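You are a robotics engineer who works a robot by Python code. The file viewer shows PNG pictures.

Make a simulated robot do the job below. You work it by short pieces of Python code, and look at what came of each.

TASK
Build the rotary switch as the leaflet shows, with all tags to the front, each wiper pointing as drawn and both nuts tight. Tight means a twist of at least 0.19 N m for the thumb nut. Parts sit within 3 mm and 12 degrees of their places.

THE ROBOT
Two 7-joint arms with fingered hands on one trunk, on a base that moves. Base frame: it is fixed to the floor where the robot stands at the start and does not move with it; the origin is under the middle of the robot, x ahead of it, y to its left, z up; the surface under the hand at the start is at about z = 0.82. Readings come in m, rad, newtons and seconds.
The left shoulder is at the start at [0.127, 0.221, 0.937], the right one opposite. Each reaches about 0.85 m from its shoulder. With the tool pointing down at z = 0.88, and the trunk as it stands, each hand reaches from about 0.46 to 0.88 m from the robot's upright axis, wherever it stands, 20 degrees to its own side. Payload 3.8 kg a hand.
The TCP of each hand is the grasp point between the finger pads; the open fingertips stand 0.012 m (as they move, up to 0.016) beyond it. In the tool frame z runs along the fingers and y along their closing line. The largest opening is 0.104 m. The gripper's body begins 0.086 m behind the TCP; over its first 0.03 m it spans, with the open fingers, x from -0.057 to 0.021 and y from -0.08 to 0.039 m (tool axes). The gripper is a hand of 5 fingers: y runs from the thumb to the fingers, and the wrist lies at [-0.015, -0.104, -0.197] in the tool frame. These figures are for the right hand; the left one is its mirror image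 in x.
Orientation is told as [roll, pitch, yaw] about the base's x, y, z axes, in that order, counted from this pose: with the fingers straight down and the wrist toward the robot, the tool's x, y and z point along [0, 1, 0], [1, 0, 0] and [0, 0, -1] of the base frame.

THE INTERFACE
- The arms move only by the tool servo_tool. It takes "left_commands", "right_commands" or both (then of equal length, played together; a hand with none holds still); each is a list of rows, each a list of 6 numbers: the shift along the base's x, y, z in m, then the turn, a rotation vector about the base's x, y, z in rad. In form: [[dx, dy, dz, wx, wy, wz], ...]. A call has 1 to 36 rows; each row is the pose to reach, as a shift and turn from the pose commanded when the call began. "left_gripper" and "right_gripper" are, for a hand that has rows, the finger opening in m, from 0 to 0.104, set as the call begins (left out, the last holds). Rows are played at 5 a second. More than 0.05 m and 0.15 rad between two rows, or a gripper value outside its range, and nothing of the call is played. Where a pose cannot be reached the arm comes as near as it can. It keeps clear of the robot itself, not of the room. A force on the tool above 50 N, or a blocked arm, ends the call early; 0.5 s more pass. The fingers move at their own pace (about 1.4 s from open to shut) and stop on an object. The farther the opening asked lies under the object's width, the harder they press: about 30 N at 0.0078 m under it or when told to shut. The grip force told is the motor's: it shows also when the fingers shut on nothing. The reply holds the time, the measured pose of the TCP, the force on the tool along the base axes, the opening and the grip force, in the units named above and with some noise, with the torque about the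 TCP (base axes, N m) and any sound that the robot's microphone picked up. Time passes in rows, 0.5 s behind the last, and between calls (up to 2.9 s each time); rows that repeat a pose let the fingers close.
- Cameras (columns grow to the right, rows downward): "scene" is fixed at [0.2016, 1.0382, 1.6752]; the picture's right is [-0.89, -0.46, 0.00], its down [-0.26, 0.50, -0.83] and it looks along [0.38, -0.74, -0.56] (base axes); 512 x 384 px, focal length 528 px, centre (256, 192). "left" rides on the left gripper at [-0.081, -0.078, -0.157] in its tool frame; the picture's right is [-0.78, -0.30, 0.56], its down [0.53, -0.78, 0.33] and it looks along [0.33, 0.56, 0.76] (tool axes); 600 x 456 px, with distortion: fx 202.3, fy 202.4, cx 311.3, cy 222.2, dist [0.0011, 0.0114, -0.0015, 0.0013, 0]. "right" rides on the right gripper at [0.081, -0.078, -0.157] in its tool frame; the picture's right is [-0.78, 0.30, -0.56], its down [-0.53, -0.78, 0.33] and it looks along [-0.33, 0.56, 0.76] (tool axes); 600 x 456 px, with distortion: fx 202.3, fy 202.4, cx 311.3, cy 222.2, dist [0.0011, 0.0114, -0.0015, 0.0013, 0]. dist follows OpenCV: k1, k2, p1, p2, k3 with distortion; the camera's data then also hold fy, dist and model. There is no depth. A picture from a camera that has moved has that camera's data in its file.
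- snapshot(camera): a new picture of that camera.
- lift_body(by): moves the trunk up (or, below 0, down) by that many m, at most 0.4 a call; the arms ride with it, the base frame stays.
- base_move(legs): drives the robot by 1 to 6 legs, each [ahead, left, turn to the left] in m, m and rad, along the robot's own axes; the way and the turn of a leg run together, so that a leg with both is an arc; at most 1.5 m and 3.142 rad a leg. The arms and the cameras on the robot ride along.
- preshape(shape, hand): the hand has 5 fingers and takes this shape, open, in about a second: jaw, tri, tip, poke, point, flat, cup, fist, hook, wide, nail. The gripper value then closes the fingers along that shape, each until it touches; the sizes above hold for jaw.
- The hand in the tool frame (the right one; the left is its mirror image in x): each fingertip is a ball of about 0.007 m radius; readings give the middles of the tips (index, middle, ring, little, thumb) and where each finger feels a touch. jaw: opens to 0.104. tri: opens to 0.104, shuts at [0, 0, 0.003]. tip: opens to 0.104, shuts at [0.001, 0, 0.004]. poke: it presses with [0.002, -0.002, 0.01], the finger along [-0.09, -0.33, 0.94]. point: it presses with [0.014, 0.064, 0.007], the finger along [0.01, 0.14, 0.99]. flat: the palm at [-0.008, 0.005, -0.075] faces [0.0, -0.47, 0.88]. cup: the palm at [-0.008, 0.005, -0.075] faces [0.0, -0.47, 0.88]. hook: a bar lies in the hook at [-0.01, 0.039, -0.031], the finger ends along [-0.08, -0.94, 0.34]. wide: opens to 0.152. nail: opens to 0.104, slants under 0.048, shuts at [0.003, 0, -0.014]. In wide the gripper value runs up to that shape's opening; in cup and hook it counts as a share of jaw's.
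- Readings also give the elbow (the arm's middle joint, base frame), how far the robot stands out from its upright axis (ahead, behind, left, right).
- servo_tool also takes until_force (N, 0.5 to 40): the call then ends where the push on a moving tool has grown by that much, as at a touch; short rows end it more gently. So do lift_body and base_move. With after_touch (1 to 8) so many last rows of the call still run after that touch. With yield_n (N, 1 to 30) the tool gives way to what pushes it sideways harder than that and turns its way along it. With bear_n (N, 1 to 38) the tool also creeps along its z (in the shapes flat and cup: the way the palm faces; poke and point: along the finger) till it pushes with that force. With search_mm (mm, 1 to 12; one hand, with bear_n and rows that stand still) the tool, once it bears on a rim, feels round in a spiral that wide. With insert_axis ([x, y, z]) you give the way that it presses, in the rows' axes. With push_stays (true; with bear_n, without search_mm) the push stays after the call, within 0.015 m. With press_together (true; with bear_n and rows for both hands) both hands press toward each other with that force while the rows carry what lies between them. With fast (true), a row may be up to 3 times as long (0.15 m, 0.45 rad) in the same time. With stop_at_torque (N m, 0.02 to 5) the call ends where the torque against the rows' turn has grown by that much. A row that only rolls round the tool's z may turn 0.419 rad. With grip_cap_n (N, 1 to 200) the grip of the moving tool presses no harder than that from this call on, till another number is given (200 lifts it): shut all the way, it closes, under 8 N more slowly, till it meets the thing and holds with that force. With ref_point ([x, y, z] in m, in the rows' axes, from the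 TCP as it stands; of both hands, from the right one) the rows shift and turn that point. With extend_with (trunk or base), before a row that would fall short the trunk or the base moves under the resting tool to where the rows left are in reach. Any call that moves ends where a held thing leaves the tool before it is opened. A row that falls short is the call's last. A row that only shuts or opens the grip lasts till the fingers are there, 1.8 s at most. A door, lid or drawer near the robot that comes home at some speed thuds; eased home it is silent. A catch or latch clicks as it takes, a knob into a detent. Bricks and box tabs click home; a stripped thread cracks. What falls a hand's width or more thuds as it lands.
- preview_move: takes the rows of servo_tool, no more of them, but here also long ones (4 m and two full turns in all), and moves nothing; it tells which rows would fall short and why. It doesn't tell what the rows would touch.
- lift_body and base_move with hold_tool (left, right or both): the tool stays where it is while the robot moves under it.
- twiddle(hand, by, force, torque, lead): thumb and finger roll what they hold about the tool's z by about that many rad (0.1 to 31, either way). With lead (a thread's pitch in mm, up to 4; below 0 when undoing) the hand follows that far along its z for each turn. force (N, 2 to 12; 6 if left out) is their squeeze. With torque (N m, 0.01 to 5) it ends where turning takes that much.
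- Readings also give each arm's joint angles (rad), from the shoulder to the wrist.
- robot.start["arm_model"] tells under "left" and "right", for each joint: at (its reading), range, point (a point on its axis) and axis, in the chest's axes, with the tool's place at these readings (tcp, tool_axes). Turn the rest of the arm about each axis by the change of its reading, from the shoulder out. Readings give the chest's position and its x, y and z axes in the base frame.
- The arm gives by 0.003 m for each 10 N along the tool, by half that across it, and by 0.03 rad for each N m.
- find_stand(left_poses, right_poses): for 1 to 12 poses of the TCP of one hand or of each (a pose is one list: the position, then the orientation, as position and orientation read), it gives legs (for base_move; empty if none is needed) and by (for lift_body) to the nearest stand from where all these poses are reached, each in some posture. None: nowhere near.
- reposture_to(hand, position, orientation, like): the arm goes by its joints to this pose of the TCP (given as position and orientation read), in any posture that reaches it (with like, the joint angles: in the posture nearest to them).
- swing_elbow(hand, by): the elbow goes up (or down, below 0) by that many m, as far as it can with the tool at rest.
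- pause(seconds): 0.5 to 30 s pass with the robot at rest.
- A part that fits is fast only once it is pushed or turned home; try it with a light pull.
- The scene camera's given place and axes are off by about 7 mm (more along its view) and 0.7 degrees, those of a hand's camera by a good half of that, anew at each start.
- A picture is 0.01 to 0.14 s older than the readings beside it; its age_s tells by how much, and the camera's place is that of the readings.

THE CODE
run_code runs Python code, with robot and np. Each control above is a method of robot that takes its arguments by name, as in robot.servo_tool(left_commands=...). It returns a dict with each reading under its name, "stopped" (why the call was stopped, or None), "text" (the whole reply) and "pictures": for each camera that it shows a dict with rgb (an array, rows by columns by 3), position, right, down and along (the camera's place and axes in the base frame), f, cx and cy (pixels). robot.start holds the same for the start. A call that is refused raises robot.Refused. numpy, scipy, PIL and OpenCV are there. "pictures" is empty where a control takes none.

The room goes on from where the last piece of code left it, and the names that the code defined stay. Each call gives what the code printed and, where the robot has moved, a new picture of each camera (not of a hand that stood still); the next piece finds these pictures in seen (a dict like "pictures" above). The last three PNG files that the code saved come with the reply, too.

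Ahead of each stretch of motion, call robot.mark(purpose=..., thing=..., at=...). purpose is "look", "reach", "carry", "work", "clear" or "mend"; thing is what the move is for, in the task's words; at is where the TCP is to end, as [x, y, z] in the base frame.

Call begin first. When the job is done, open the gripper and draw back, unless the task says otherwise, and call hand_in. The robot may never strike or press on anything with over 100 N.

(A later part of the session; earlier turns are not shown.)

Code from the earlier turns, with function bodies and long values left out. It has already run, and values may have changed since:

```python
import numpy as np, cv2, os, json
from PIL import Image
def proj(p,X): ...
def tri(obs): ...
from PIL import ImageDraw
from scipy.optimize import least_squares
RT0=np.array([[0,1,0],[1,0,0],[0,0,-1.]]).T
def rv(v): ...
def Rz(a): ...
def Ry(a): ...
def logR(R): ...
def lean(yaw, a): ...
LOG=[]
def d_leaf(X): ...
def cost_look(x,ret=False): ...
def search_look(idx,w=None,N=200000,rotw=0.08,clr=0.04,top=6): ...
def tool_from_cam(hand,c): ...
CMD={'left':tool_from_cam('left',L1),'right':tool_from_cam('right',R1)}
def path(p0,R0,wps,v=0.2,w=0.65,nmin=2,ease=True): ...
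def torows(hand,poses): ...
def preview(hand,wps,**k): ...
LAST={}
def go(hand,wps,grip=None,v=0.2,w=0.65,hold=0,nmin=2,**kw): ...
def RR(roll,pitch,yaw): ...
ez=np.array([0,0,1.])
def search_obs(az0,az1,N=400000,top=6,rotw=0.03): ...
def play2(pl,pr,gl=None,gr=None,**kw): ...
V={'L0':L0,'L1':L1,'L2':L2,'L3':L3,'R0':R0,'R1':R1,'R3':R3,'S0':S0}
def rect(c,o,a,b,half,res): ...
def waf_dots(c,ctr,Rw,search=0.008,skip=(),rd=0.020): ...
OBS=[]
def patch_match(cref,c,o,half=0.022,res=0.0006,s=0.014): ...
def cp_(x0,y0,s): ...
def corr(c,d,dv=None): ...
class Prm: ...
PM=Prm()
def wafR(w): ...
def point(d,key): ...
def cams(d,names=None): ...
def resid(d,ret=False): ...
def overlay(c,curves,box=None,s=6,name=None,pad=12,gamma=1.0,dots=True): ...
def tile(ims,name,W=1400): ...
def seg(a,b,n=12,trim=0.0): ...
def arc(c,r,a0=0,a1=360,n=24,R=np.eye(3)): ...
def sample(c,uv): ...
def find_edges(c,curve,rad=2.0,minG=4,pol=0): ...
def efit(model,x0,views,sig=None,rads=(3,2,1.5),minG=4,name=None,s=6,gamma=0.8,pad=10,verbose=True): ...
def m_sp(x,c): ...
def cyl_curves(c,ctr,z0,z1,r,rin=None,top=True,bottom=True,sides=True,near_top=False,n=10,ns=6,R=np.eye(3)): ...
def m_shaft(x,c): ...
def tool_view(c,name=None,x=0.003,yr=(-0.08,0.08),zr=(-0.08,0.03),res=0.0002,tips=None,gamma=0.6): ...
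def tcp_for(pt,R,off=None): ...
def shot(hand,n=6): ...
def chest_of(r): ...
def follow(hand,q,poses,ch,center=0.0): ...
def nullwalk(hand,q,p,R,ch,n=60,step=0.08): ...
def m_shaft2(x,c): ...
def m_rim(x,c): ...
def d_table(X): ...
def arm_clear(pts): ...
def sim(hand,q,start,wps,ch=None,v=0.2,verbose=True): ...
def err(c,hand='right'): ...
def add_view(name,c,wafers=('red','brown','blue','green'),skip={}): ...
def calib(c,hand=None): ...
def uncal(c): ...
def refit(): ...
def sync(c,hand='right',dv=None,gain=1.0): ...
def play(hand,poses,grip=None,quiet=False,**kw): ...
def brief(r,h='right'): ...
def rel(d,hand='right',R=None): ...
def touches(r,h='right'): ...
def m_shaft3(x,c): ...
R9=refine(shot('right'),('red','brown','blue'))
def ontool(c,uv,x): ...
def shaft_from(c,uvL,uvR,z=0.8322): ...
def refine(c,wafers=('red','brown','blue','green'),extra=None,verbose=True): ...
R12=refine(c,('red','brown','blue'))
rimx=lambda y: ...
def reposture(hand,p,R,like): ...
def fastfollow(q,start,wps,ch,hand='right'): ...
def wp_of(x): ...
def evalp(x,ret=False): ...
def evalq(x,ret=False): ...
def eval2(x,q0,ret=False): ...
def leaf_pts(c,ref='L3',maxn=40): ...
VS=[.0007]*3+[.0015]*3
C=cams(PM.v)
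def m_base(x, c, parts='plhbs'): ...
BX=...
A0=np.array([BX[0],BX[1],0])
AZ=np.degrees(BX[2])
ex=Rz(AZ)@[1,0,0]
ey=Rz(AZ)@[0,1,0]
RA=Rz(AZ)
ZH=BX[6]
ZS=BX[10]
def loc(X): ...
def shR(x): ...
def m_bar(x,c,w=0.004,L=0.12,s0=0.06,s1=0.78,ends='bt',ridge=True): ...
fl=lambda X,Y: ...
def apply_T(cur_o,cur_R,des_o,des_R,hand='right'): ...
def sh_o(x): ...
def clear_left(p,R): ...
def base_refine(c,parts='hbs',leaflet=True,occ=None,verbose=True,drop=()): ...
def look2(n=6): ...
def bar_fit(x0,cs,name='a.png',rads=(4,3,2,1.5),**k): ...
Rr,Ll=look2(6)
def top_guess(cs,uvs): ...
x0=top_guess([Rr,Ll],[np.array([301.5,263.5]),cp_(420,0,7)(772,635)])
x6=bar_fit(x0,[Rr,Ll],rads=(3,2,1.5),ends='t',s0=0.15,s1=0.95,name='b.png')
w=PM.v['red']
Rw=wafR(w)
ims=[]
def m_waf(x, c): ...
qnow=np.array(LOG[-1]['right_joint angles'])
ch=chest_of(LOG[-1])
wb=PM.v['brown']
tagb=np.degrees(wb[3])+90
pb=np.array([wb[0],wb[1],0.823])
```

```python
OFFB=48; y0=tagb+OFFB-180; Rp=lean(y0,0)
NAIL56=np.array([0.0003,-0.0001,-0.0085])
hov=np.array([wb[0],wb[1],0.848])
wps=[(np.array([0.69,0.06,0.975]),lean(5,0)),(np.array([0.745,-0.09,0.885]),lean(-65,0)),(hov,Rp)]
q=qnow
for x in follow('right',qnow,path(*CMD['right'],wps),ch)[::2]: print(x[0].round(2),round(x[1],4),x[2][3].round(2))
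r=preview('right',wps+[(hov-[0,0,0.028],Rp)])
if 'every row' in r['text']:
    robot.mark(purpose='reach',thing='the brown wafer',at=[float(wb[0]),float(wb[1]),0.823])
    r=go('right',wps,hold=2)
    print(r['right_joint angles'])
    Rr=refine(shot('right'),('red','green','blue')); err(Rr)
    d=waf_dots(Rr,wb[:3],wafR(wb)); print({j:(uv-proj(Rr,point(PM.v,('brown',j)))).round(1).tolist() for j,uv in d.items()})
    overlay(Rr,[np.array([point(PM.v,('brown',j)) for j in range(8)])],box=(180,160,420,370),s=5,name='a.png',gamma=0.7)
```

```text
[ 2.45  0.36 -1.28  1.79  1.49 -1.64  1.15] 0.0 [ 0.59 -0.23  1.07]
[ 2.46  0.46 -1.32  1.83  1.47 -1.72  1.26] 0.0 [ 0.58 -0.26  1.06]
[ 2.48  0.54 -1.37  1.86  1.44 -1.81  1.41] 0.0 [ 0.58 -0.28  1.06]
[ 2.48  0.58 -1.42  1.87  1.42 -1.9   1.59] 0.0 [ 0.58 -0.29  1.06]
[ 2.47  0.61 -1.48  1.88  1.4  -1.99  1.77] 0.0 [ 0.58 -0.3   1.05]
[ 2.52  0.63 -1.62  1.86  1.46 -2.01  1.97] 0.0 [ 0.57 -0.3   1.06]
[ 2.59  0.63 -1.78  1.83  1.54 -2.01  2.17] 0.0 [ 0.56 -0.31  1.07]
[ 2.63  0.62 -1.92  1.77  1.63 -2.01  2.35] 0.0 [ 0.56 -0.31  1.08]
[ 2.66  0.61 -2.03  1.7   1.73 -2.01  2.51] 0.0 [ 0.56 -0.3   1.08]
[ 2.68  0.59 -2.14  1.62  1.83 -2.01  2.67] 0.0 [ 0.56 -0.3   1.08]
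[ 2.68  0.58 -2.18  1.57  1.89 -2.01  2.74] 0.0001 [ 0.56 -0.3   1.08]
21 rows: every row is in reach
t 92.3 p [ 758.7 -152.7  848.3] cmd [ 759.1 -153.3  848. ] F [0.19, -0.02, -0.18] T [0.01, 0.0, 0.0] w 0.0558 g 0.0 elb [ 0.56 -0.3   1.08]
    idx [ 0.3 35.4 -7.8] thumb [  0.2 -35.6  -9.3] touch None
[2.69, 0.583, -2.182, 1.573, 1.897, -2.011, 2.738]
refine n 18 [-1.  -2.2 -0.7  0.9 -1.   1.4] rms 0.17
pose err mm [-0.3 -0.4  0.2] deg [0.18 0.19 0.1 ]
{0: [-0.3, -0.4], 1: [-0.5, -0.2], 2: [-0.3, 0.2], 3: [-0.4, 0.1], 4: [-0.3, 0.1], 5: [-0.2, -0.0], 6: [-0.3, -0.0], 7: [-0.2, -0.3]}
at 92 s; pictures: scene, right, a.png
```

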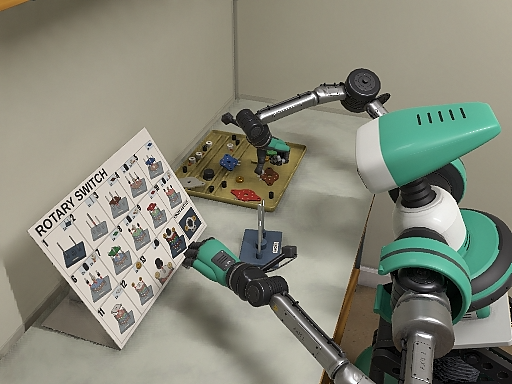

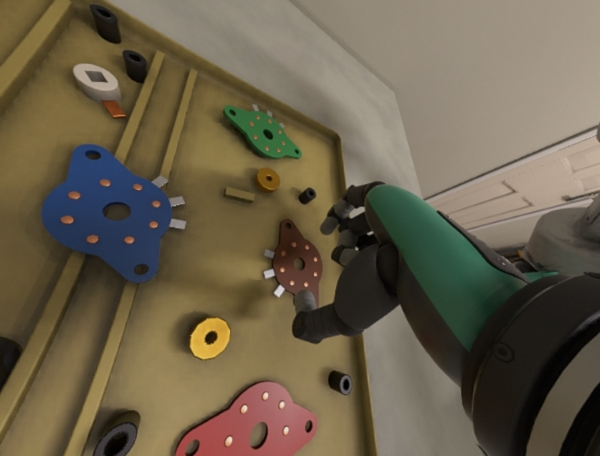

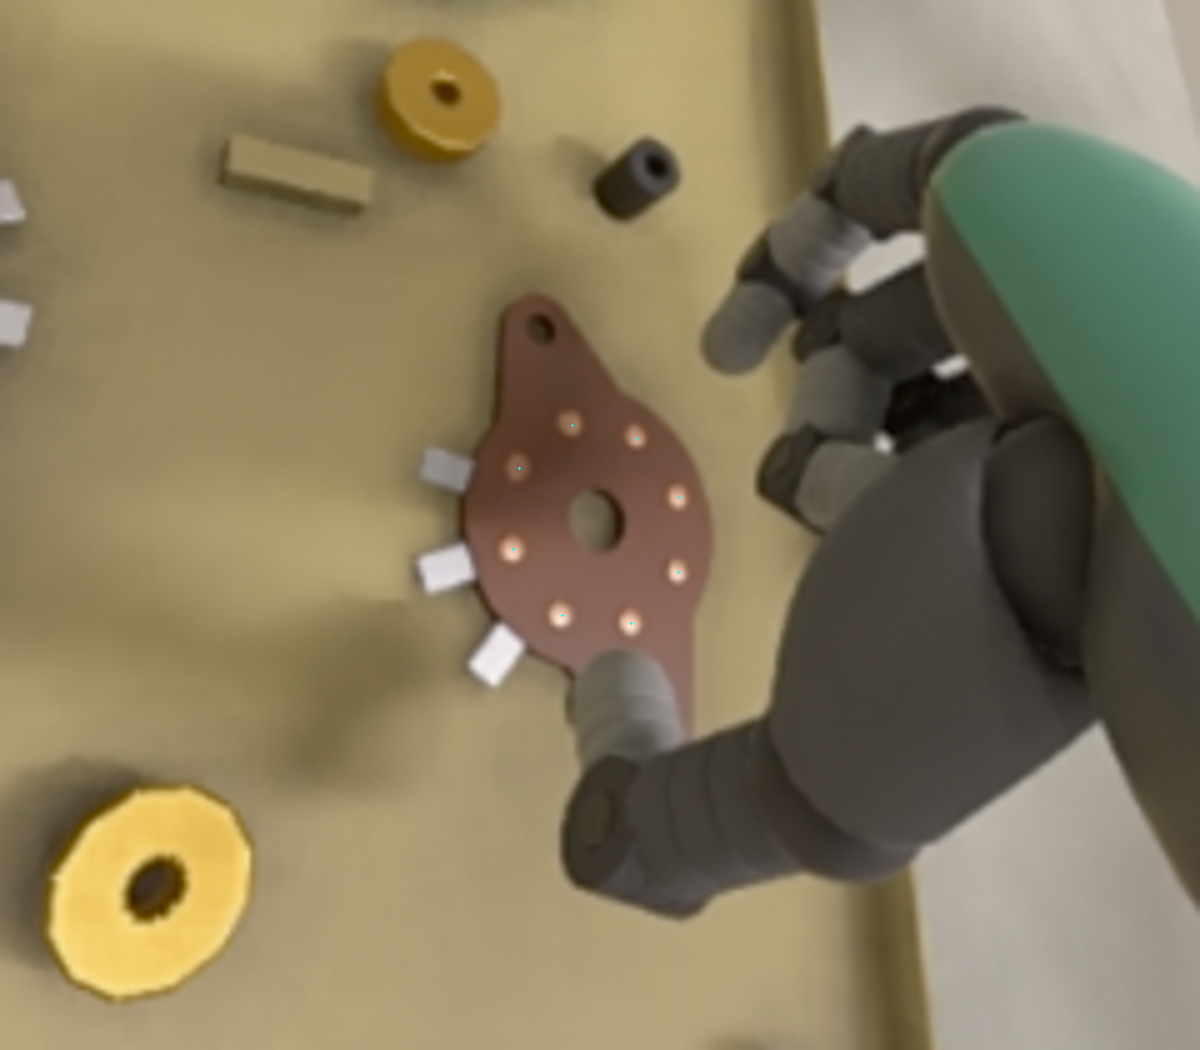

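```python
def add_view(name,c,wafers,leaflet=False):
    V[name]=c['raw']; PM.add('v_'+name,np.zeros(6),VS); n=0
    for w in wafers:
        d=waf_dots(c,PM.v[w][:3],wafR(PM.v[w]),search=0.004)
        for j,uv in d.items():
            if np.linalg.norm(uv-proj(c,point(PM.v,(w,j))))<1.5: OBS.append((name,(w,j),uv,0.3)); n+=1
    if leaflet:
        X,U,K=leaf_pts(c)
        for k,uv in zip(K,U): OBS.append((name,k,uv,0.3)); n+=1
    return n
R18=Rr
print(add_view('R18',R18,('red','green','blue','brown')),add_view('R12',R12,('red','brown','blue')),add_view('R9',R9,('red','brown','blue')))
refit(); C=cams(PM.v)
for k in ('R18',):
    p,R=tool_from_cam('right',V[k]); dv=PM.v['v_'+k]; print('true-cmd',((p+dv[:3]-CMD['right'][0])*1000).round(1),np.degrees(logR(rv(dv[3:])@R@CMD['right'][1].T)).round(2))
```

```text
29 21 24
t 15 68.42634790293206
L0 50 rms 0.12 max 0.33 ('base', 'boL')
L1 37 rms 0.12 max 0.7 ('base', 'boL')
R0 32 rms 0.1 max 0.27 ('green', 3)
R1 34 rms 0.08 max 0.19 ('green', 2)
R3 29 rms 0.11 max 0.3 ('green', 0)
L2 17 rms 0.04 max 0.1 ('lf', 1, 1)
S0 21 rms 0.09 max 0.27 ('lf', 1, 1)
L3 37 rms 0.15 max 0.53 ('base', 'stL')
R5 32 rms 0.09 max 0.22 ('red', 7)
R6 24 rms 0.08 max 0.16 ('blue', 4)
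R17 23 rms 0.11 max 0.34 ('base', 'stL')
L4 29 rms 0.06 max 0.21 ('lf', 6, 2)
R18 29 rms 0.15 max 0.42 ('green', 4)
R12 21 rms 0.09 max 0.22 ('red', 3)
R9 24 rms 0.08 max 0.2 ('red', 2)
m_left [-0.2 -2.2  3.1  0.3 -4.4  4. ] +- [0.8 0.7 0.7 1.4 1.4 1.2]
m_right [-0.9 -0.   7.8 -0.2  2.1 -5.9] +- [0.6 0.5 0.7 1.1 1.2 1.1]
m_scene [-0.1 -0.4  1.9  7.4 -6.2  3. ] +- [5.7 5.2 4.9 3.7 4.4 5.1]
v_L0 [ 0.1  0.3  0.3  0.3 -0.1  0.5] +- 
v_L1 [-0.2  0.3  0.3 -0.2 -0.   0.7] +- 
v_L2 [ 0.  -0.6 -0.3 -0.2  0.  -0. ] +- 
v_L3 [-0.4  0.2 -0.4  0.4 -0.3  0.2] +- 
v_R0 [-0.1 -0.8  0.  -1.4 -0.2 -0.4] +- 
v_R1 [ 0.1 -0.5  0.6 -0.1 -0.1 -1.2] +- 
v_R3 [-0.2  0.6  1.7  1.  -0.7  0.4] +- 
red [776.  -33.4 828.4  -7.6  -0.6   0.5] +- [0.4 0.4 0.7 2.1 2.4 2.4]
brown [  760.1  -152.7   828.4 -1094.5     0.2     0.1] +- [0.4 0.4 0.7 2.6 2.6 2.6]
blue [ 899.  -154.   836.7 2221.7    0.3   -0.5] +- [0.5 0.4 0.7 2.5 2.6 2.5]
green [ 821.9 -282.7  835.4 3253.6    2.4  142.9] +- [0.5 0.4 0.7 4.  6.9 7.3]
rd [19.9] +- [0.]
base [636.1 150.7 358.7 848.5 848.8 944.9  39.9   4.2 834.8] +- [0.5 0.5 3.  0.8 0.8 0.8 0.2 0.1 1.3]
v_R5 [ 0.7 -0.2 -0.4 -0.4 -0.3 -1.1] +- 
v_R6 [ 0.1  1.1  0.1  0.5 -0.2 -0.1] +- 
v_R17 [-0.6  0.2 -0.7 -0.2  0.7  1.4] +- 
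v_L4 [ 1.1 -0.7  0.6 -0.  -0.  -1.2] +- 
v_R18 [-0.2 -0.4 -0.2  0.1 -0.5  0.9] +- 
v_R12 [-0.9  0.7 -0.9  0.   1.3  0.5] +- 
v_R9 [ 0.5 -0.5 -0.7 -0.5  0.2 -0.8] +- 
true-cmd [0.5 1.5 0.7] [0.14 0.21 0.07]
at 92 s; pictures: none, as the robot has not moved
```

```python
def update_base():
    global BX,A0,AZ,ex,ey,RA,ZH,ZS
    b=PM.v['base']; x0=BX.copy(); dz=b[3]-0.0005-BX[6]; x0[:3]=b[:3]; x0[[3,6,10,12]]+=dz
    BX=efit(m_base,x0,[C['L1'],C['L3'],C['L0']],[.001,.001,.01,.002,0,0,.002,0,0,0,.002,0,.003],rads=(2,1.5))
    A0=np.array([BX[0],BX[1],0]); AZ=np.degrees(BX[2]); ex=Rz(AZ)@[1,0,0]; ey=Rz(AZ)@[0,1,0]; RA=Rz(AZ); ZH=BX[6]; ZS=BX[10]
update_base()
CMD['right']=(CMD['right'][0]+np.array([0.0004,0.0012,0.0]),CMD['right'][1])
wb=PM.v['brown']; tagb=np.degrees(wb[3])+90; y0=tagb+OFFB-180; Rp=Rz(y0)@Ry(-1.2)@RT0
g0=np.array([wb[0],wb[1],0])
r=go('right',[(tcp_for(g0+[0,0,0.8385],Rp,NAIL56),Rp)],v=0.04,hold=1)
r=go('right',[(tcp_for(g0+[0,0,0.827],Rp,NAIL56),Rp)],v=0.008,until_force=3.0)
print(touches(r))
Rr=shot('right',4); overlay(Rr,[np.array([point(PM.v,('brown',j)) for j in range(8)])],box=(230,190,390,350),s=7,name='a.png',gamma=0.7)
```

```text
[636.4 150.7 359.1 832.1  47.8  64.9 848.   13.4   7.2   2.9 945.1  -0.2 820.6] +- [0.  0.  0.5 0.1 0.  0.  0.1 0.  0.  0.  0.1 0.  0.1] rms 0.21
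t 93.6 p [ 759.4 -153.   827.7] cmd [ 759.8 -152.9  830. ] F [0.4, -0.9, -0.1] T [-0.02, 0.0, 0.05] w 0.0558 g 0.0 elb [ 0.56 -0.3   1.08]
    idx [ 0.3 35.4 -7.8] thumb [  0.2 -35.6  -9.3] touch None
t 95.6 p [ 759.4 -154.9  825.2] cmd [ 759.8 -152.9  825.2] F [0.7, 0.2, 2.0] T [0.08, 0.01, 0.02] w 0.0558 g 0.1 elb [ 0.57 -0.3   1.07]
    idx [ 0.3 35.4 -7.8] thumb [  0.2 -35.6  -9.3] touch [None, None, None, None, [-0.0039, -0.0333, 0.0]]
    >> stopped in row 7 (right hand): the force on the tool changed by as much as was asked; the commanded pose now lies on the row's line, as far along as the tool got
[None, None, None, None, array([ 764.1, -121.7,  824.4])]
at 96 s; pictures: scene, right, a.png
```

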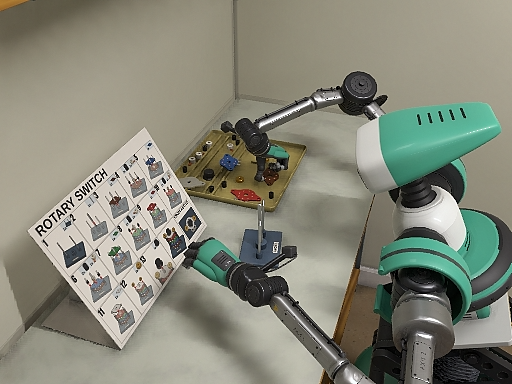

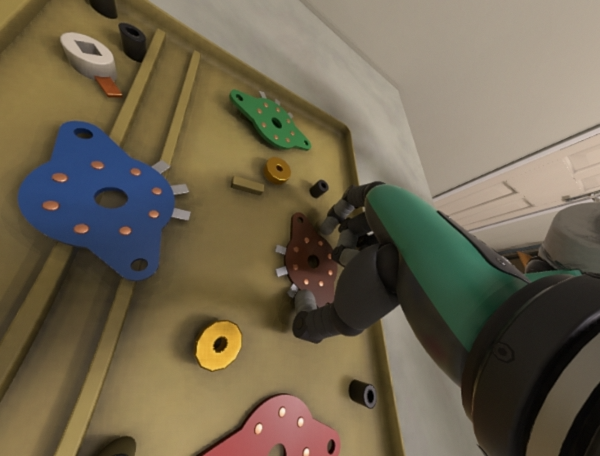

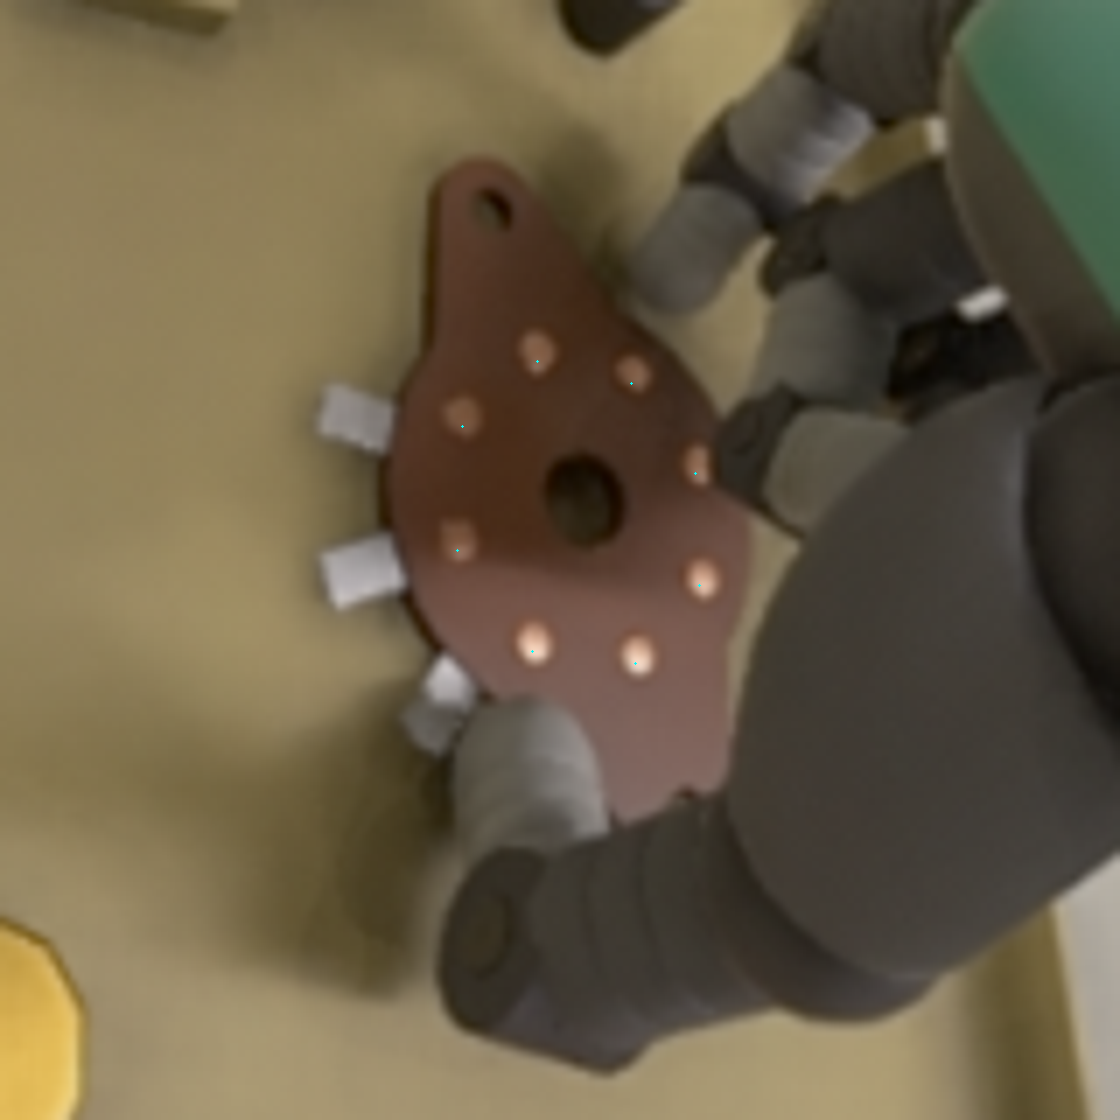

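```python
Rp=Rz(y0)@Ry(-0.4)@RT0; p=CMD['right'][0].copy()
r=play('right',[(p+[0,0,-0.002],Rp),(p+[0,0,-0.0035],Rp),(p+[0,0,-0.0035],Rp)],grip=0.050)
print(touches(r))
r=play('right',[CMD['right']]*5,bear_n=3)
print(touches(r))
Rr=shot('right',4); overlay(Rr,[np.array([point(PM.v,('brown',j)) for j in range(8)])],box=(230,190,390,350),s=7,name='a.png',gamma=0.7)
```

```text
t 96.6 p [ 759.9 -153.4  822.8] cmd [ 759.8 -152.9  821.7] F [-0.6, 1.8, 4.1] T [0.02, -0.05, -0.01] w 0.0529 g 4.8 elb [ 0.56 -0.3   1.07]
    idx [ 0.  31.  -9.8] thumb [  0.2 -32.  -11.1] touch [[-0.0011, 0.028, -0.0038], None, None, None, [0.0019, -0.0278, -0.0049]]
[array([ 751.7, -180.2,  826.9]), None, None, None, array([ 768.8, -126.9,  827.4])]
t 97.8 p [ 759.9 -153.3  822.9] cmd [ 759.8 -152.9  821.7] F [-0.27, 0.08, 3.88] T [0.01, -0.03, -0.01] w 0.0529 g 4.7 elb [ 0.56 -0.3   1.07]
    idx [ 0.  31.  -9.8] thumb [  0.2 -32.  -11.1] touch [[-0.0011, 0.0275, -0.004], None, None, None, [0.0, -0.0284, -0.0049]]
[array([ 751.8, -179.6,  827.2]), None, None, None, array([ 767.2, -125.8,  827.5])]
at 98 s; pictures: scene, a.png
```

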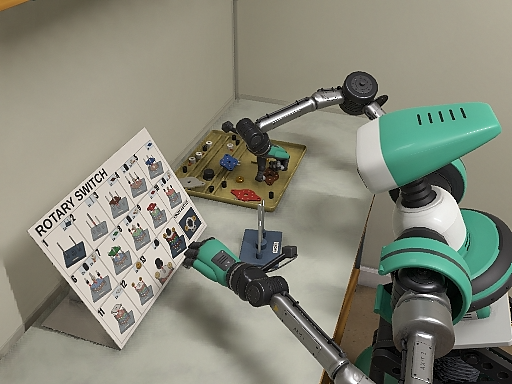

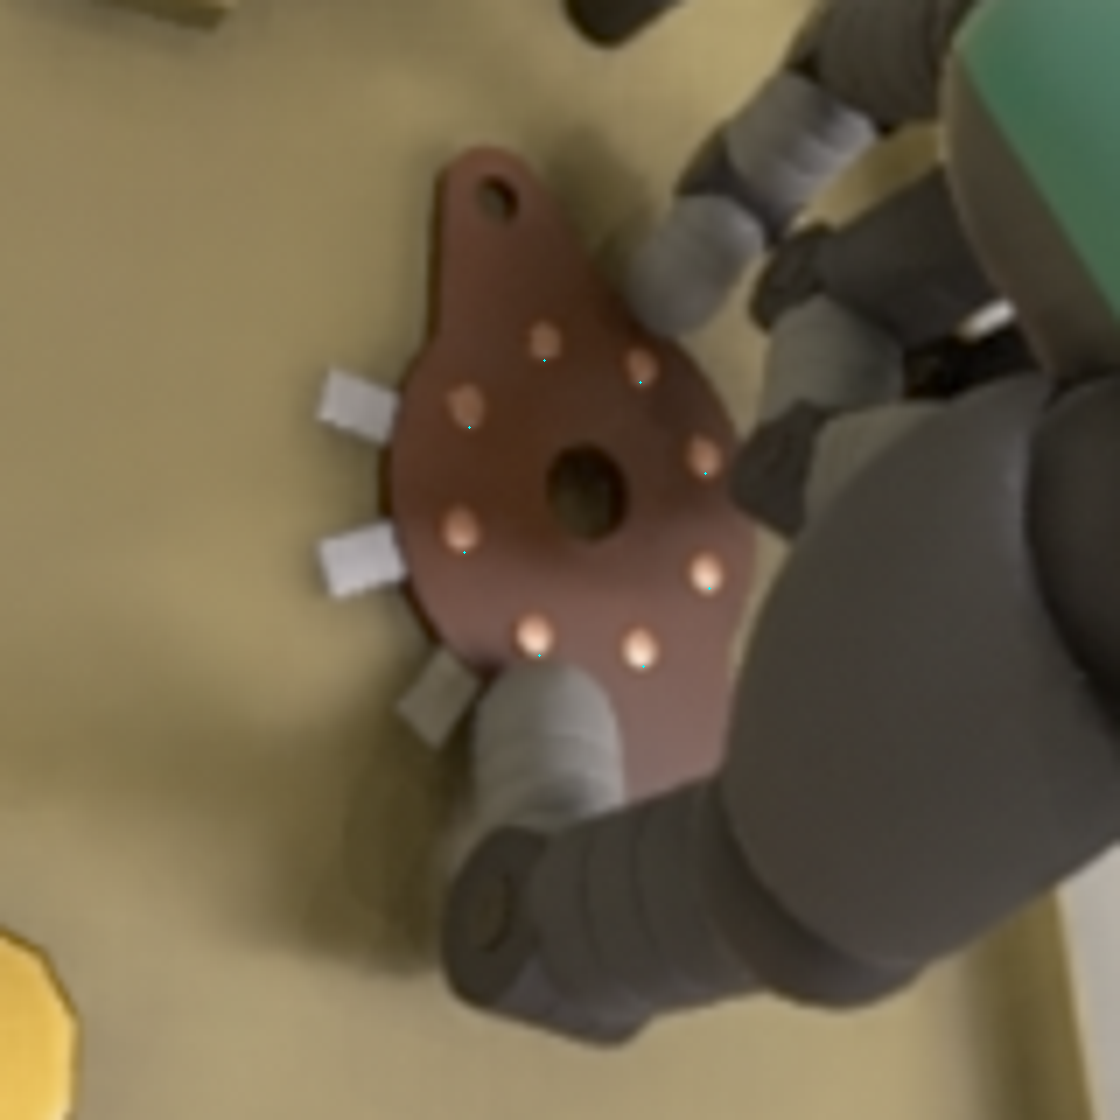

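```python
import inspect
print(LAST['r']['text'])
c=shot('right',6)
Image.fromarray(np.clip(c['f32'],0,255).astype(np.uint8)).resize((1500,1140),Image.BICUBIC).save('a.png')
s=robot.snapshot(camera='scene')
print(s.keys())
print(PM.v['brown'],y0)
```

```text
t: 97.8
left_position: [0.6858, 0.3184, 0.8969]
left_orientation: [-0.278, -0.68, -0.104]
left_wrist_force: [-0.1, 0.0, -0.4]
left_mean force: [-0.01, -0.05, 0.36]
left_torque: [0.03, 0.02, 0.0]
left_width: 0.0202
left_grasp_force: 0.1
left_shape: jaw
left_fingertips: [[-0.0059, 0.016, 0.0044], [0.011, 0.0168, 0.0043], [0.027, 0.0175, 0.0006], [0.0418, 0.0203, -0.0118], [0.0001, -0.0181, 0.0033]]
left_joint angles: [1.955, 1.698, -1.377, 2.33, 1.293, -0.347, 0.609]
left_elbow: [0.1904, 0.524, 0.9405]
right_position: [0.7599, -0.1533, 0.8229]
right_orientation: [0.001, -0.012, -1.83]
right_wrist_force: [-0.9, 0.1, 3.7]
right_mean force: [-0.27, 0.08, 3.88]
right_torque: [0.01, -0.03, -0.01]
right_width: 0.0529
right_grasp_force: 4.7
right_shape: nail
right_fingertips: [[0.0, 0.031, -0.0098], [-0.0094, -0.0046, -0.054], [-0.0246, -0.0057, -0.0605], [-0.036, -0.0067, -0.0666], [0.0002, -0.032, -0.0111]]
right_touch: [[-0.0011, 0.0275, -0.004], -, -, -, [0.0, -0.0284, -0.0049]]
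right_joint angles: [2.646, 0.59, -2.19, 1.597, 1.868, -1.977, 2.766]
right_elbow: [0.5645, -0.298, 1.0722]
right joints allow a turn about the tool's z of: [0.524, -5.411]
trunk travel left (down, up): [-0.048, 0.409]
robot x, y, heading: [0.1634, -0.0065, 0.181]
stands out: [0.65, 0.354, 0.582, 0.443]
chest position: [0.254, 0.0146, 0.9494]
chest axes: [[0.8933, 0.161, -0.4197], [-0.1774, 0.9841, -0.0002], [0.413, 0.0747, 0.9077]]
stops so far: 1
dict_keys(['stopped', 'text', 'taken', 'pictures'])
[ 0.7601 -0.1527  0.8284 -1.0945  0.0002  0.0001] -104.71157238634079
at 98 s; pictures: a.png
```

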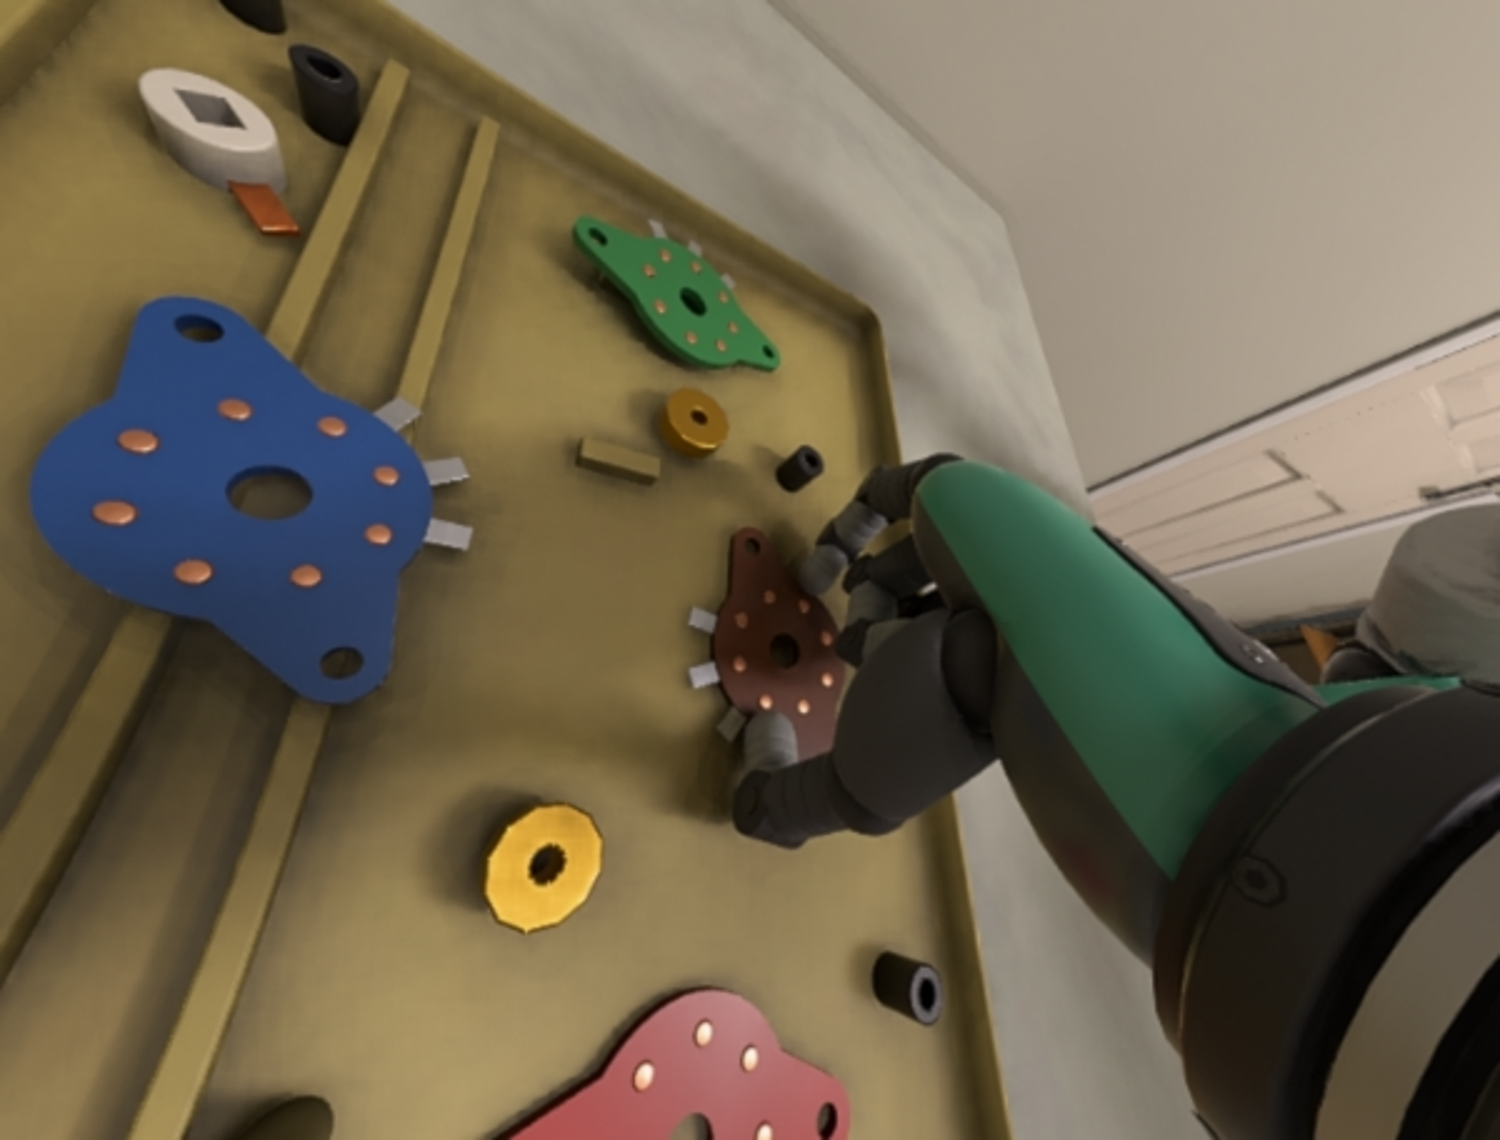

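```python
robot.mark(purpose='reach',thing='brown wafer',at=[0.760,-0.153,0.822])
r=play('right',[CMD['right']]*5,grip=0.0,grip_cap_n=7,bear_n=2.5)
print(r['text'])
c=shot('right',6)
Image.fromarray(np.clip(c['f32'],0,255).astype(np.uint8)).crop((250,170,400,350)).resize((1050,1260),Image.BICUBIC).save('a.png')
```

```text
t 99.3 p [ 759.9 -153.2  822.6] cmd [ 759.8 -152.9  821.7] F [-0.05, 0.02, 2.73] T [-0.06, 0.03, 0.0] w 0.0527 g 6.7 elb [ 0.56 -0.3   1.07]
    idx [  1.1  30.7 -11.4] thumb [  1.1 -32.3 -12.5] touch [[0.0003, 0.0276, -0.0041], None, None, None, [0.0021, -0.028, -0.0038]]
t: 99.3
left_position: [0.6858, 0.3184, 0.8968]
left_orientation: [-0.278, -0.68, -0.104]
left_wrist_force: [0.3, 0.4, 0.2]
left_mean force: [-0.01, 0.16, -0.08]
left_torque: [0.0, 0.0, 0.0]
left_width: 0.0202
left_grasp_force: 0.0
left_shape: jaw
left_fingertips: [[-0.0059, 0.016, 0.0044], [0.011, 0.0168, 0.0043], [0.027, 0.0175, 0.0006], [0.0418, 0.0203, -0.0118], [0.0001, -0.0181, 0.0033]]
left_joint angles: [1.955, 1.698, -1.377, 2.33, 1.295, -0.347, 0.609]
left_elbow: [0.1904, 0.524, 0.9405]
right_position: [0.7599, -0.1532, 0.8226]
right_orientation: [-0.001, -0.012, -1.83]
right_wrist_force: [-0.2, -0.2, 2.4]
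right_mean force: [-0.05, 0.02, 2.73]
right_torque: [-0.06, 0.03, 0.0]
right_width: 0.0527
right_grasp_force: 6.7
right_shape: nail
right_fingertips: [[0.0011, 0.0307, -0.0114], [-0.0097, -0.002, -0.0567], [-0.024, -0.0053, -0.0648], [-0.0368, -0.0058, -0.0696], [0.0011, -0.0323, -0.0125]]
right_touch: [[0.0003, 0.0276, -0.0041], -, -, -, [0.0021, -0.028, -0.0038]]
right_joint angles: [2.644, 0.588, -2.19, 1.597, 1.868, -1.977, 2.768]
right_elbow: [0.5645, -0.298, 1.0722]
right joints allow a turn about the tool's z of: [0.524, -5.411]
trunk travel left (down, up): [-0.048, 0.409]
robot x, y, heading: [0.1634, -0.0065, 0.181]
stands out: [0.65, 0.354, 0.582, 0.443]
chest position: [0.254, 0.0146, 0.9494]
chest axes: [[0.8932, 0.161, -0.4198], [-0.1774, 0.9841, -0.0002], [0.4131, 0.0746, 0.9076]]
stops so far: 1
at 99 s; pictures: scene, a.png
```

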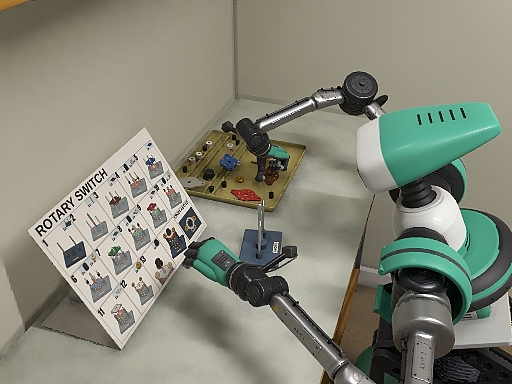

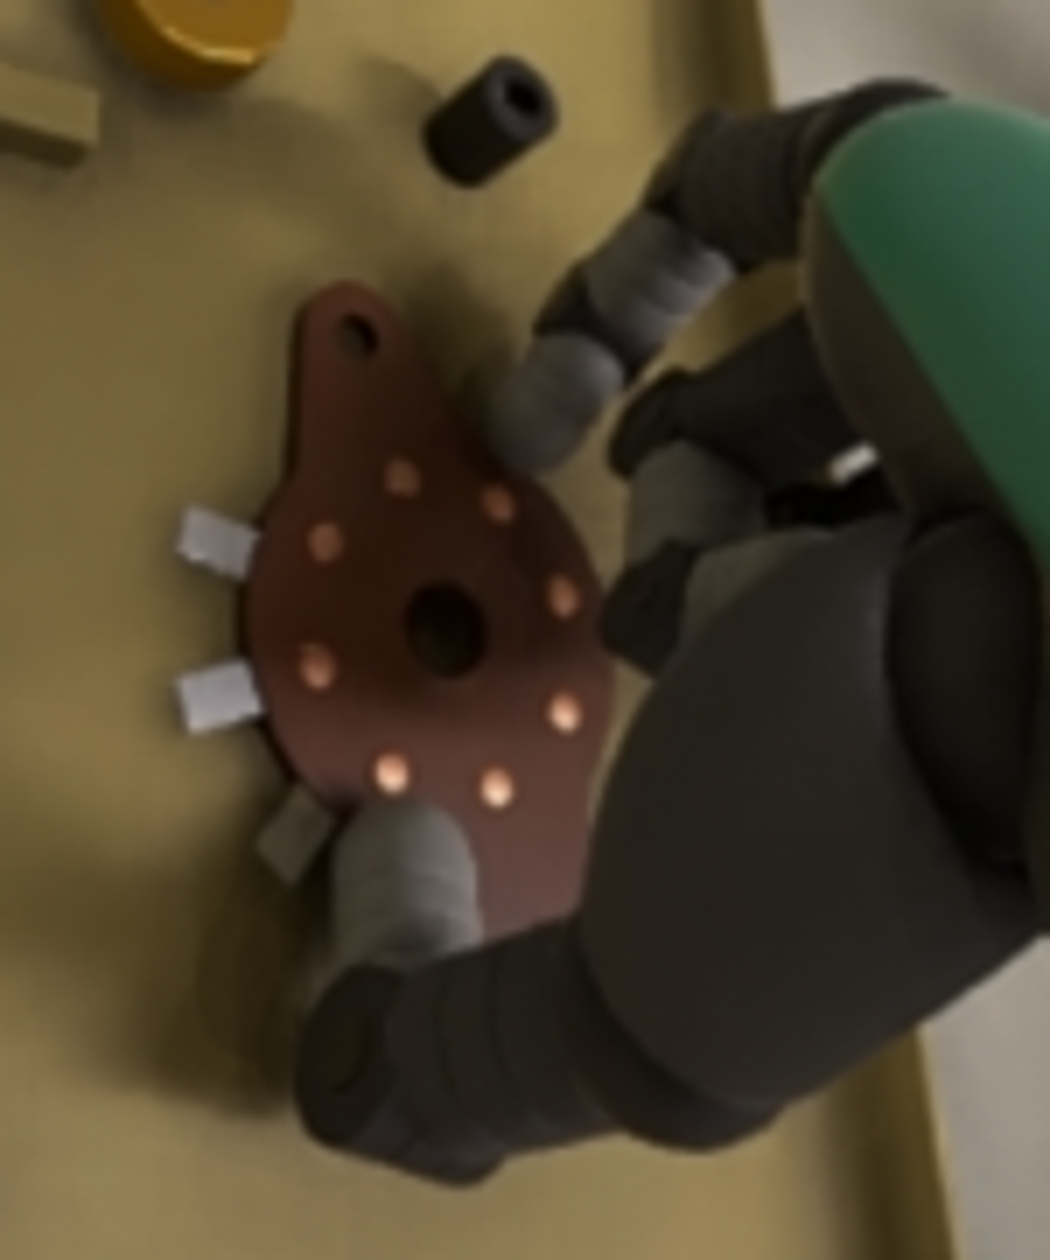

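```python
robot.mark(purpose='carry',thing='brown wafer',at=[0.760,-0.153,0.846])
p,R=CMD['right']
r=play('right',[(p+[0,0,d],R) for d in (0.003,0.008,0.016,0.024)])
print(r['text'].split('right_position')[1][:700])
c=shot('right',6)
Image.fromarray(np.clip(c['f32'],0,255).astype(np.uint8)).crop((250,170,400,350)).resize((1050,1260),Image.BICUBIC).save('a.png')
```

```text
t 100.6 p [ 759.6 -156.7  845.1] cmd [ 759.8 -152.9  845.7] F [-0.7, 0.8, -0.4] T [-0.01, -0.01, -0.02] w 0.0527 g 7.1 elb [ 0.56 -0.3   1.08]
    idx [  1.1  30.7 -11.4] thumb [  1.1 -32.3 -12.5] touch [[0.0009, 0.028, -0.0041], None, None, None, [0.0016, -0.0284, -0.0043]]
: [0.7596, -0.1567, 0.8451]
right_orientation: [-0.001, -0.01, -1.83]
right_wrist_force: [-0.7, 0.8, -0.4]
right_torque: [-0.01, -0.01, -0.02]
right_width: 0.0527
right_grasp_force: 7.1
right_shape: nail
right_fingertips: [[0.0011, 0.0307, -0.0114], [-0.0092, -0.0032, -0.0585], [-0.024, -0.0053, -0.0648], [-0.0368, -0.0058, -0.0696], [0.0011, -0.0323, -0.0125]]
right_touch: [[0.0009, 0.028, -0.0041], -, -, -, [0.0016, -0.0284, -0.0043]]
right_joint angles: [2.672, 0.588, -2.169, 1.573, 1.876, -2.023, 2.74]
right_elbow: [0.5629, -0.2985, 1.0791]
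right joints allow a turn about the tool's z of: [0.524, -5.411]
trunk travel left (down, up): [-0.048, 0.409]
robot x, y, heading: [0.1634, -0.0065,
at 101 s; pictures: scene, right, a.png
```

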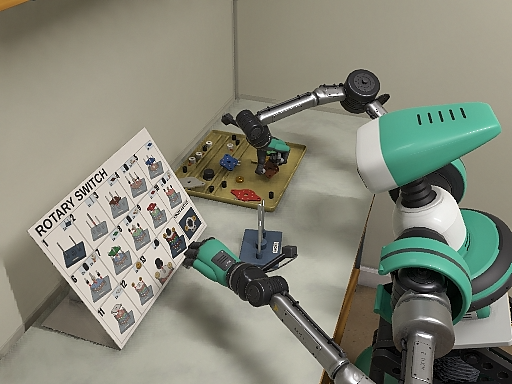

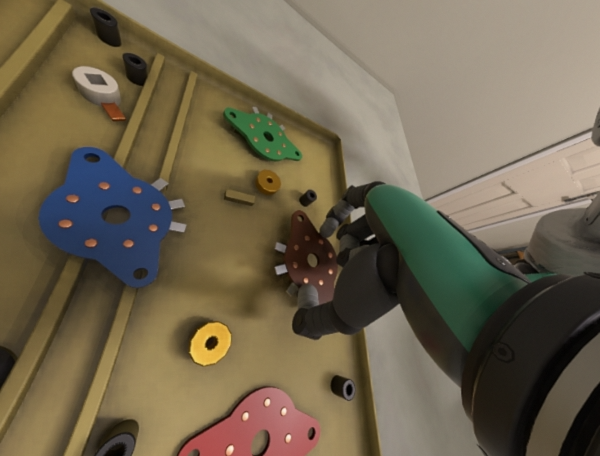

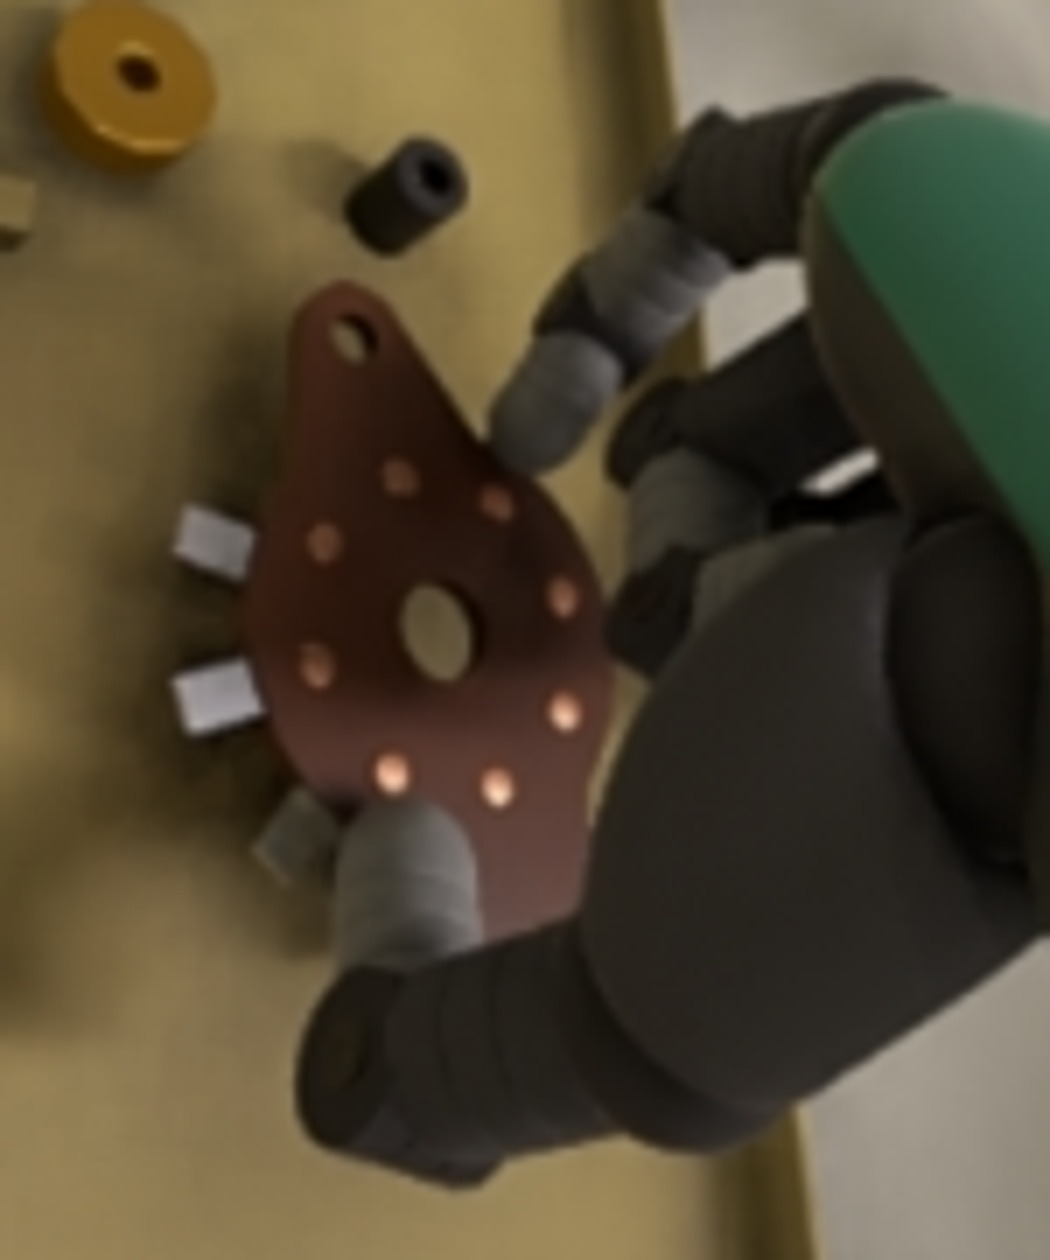

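```python
def waf_in_hand(c,ctr_t,R_t,search=0.005,sig=(.003,.003,.001,.05,.05,.1),name=None,skip=(),iters=2):
    """ctr_t,R_t: guess in tool frame (dots' plane). returns refined"""
    p,R=c['tool']; ctr_t=np.array(ctr_t,float); R_t=np.array(R_t); c0=ctr_t.copy(); R0=R_t.copy(); sig=np.array(sig); x=np.zeros(6)
    ang=np.arange(8)*np.pi/4
    for it in range(iters):
        d=waf_dots(c,p+R@ctr_t,R@R_t,search=search if it==0 else 0.002,skip=skip)
        js=list(d); U=np.array([d[j] for j in js]); L=np.c_[0.02*np.cos(ang[js]),0.02*np.sin(ang[js]),np.zeros(len(js))]
        F=lambda x:np.r_[((proj(c,p+(c0+x[:3]+L@(R0@rv(x[3:])).T)@R.T)-U)/0.15).ravel(),x/sig]
        o=least_squares(F,x,x_scale=sig,loss='soft_l1',f_scale=2); x=o.x; ctr_t=c0+x[:3]; R_t=R0@rv(x[3:])
    sd=np.sqrt(np.diag(np.linalg.pinv(o.jac.T@o.jac)))
    print('dots',js,'ctr',(ctr_t*1000).round(1),'drot deg',np.degrees(x[3:]).round(1),'sd',(sd[:3]*1000).round(1),np.degrees(sd[3:]).round(1),'res',(o.fun[:-6].reshape(-1,2)*.15).round(2).tolist())
    if name: overlay(c,waf_curves(p+R@ctr_t,R@R_t),s=9,gamma=0.7,name=name)
    return ctr_t,R_t
def circ(o,Rw,cx,cy,r,z=0,a0=0,a1=360,n=24):
    a=np.radians(np.linspace(a0,a1,n)); return o+np.c_[cx+r*np.cos(a),cy+r*np.sin(a),np.full(n,z)]@Rw.T
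ZD=-0.0006
def waf_curves(o,Rw,z=None):
    z=ZD if z is None else z
    out=[circ(o,Rw,0,0,0.028,z,35,145),circ(o,Rw,0,0,0.028,z,215,325),circ(o,Rw,0,0,0.0063,z,n=16)]
    for s in (1,-1):
        out+=[circ(o,Rw,s*.04,0,0.00335,z,n=12),circ(o,Rw,s*.04,0,0.008,z,-65+(0 if s>0 else 180),65+(0 if s>0 else 180),n=10)]
    return out
Rw0=wafR(PM.v['brown']); Rc=CMD['right'][1]
cr=refine(c,('red','blue','green')); err(cr)
W_o,W_R=waf_in_hand(c,[0.001,0,-0.0058],Rc.T@Rw0,name='a.png')
print(W_R.round(3))
```

```text
refine n 16 [ 0.7 -0.7  0.6  0.1 -1.1  0.6] rms 0.14
pose err mm [ 0.6 -1.6  1.6] deg [-0.08  0.04  0.02]
dots [0, 1, 2, 3, 4, 5, 6, 7] ctr [ 1.8 -0.9 -6.2] drot deg [ 0.8  0.5 -1. ] sd [0.2 0.2 0.5] [0.4 0.4 0.2] res [[0.29, 0.15], [-0.08, 0.11], [-0.01, -0.36], [-0.05, 0.11], [0.04, 0.13], [0.07, -0.17], [-0.17, -0.05], [-0.02, -0.03]]
[[ 0.657  0.754 -0.005]
 [ 0.754 -0.656  0.023]
 [ 0.014 -0.019 -1.   ]]
at 101 s; pictures: a.png
```

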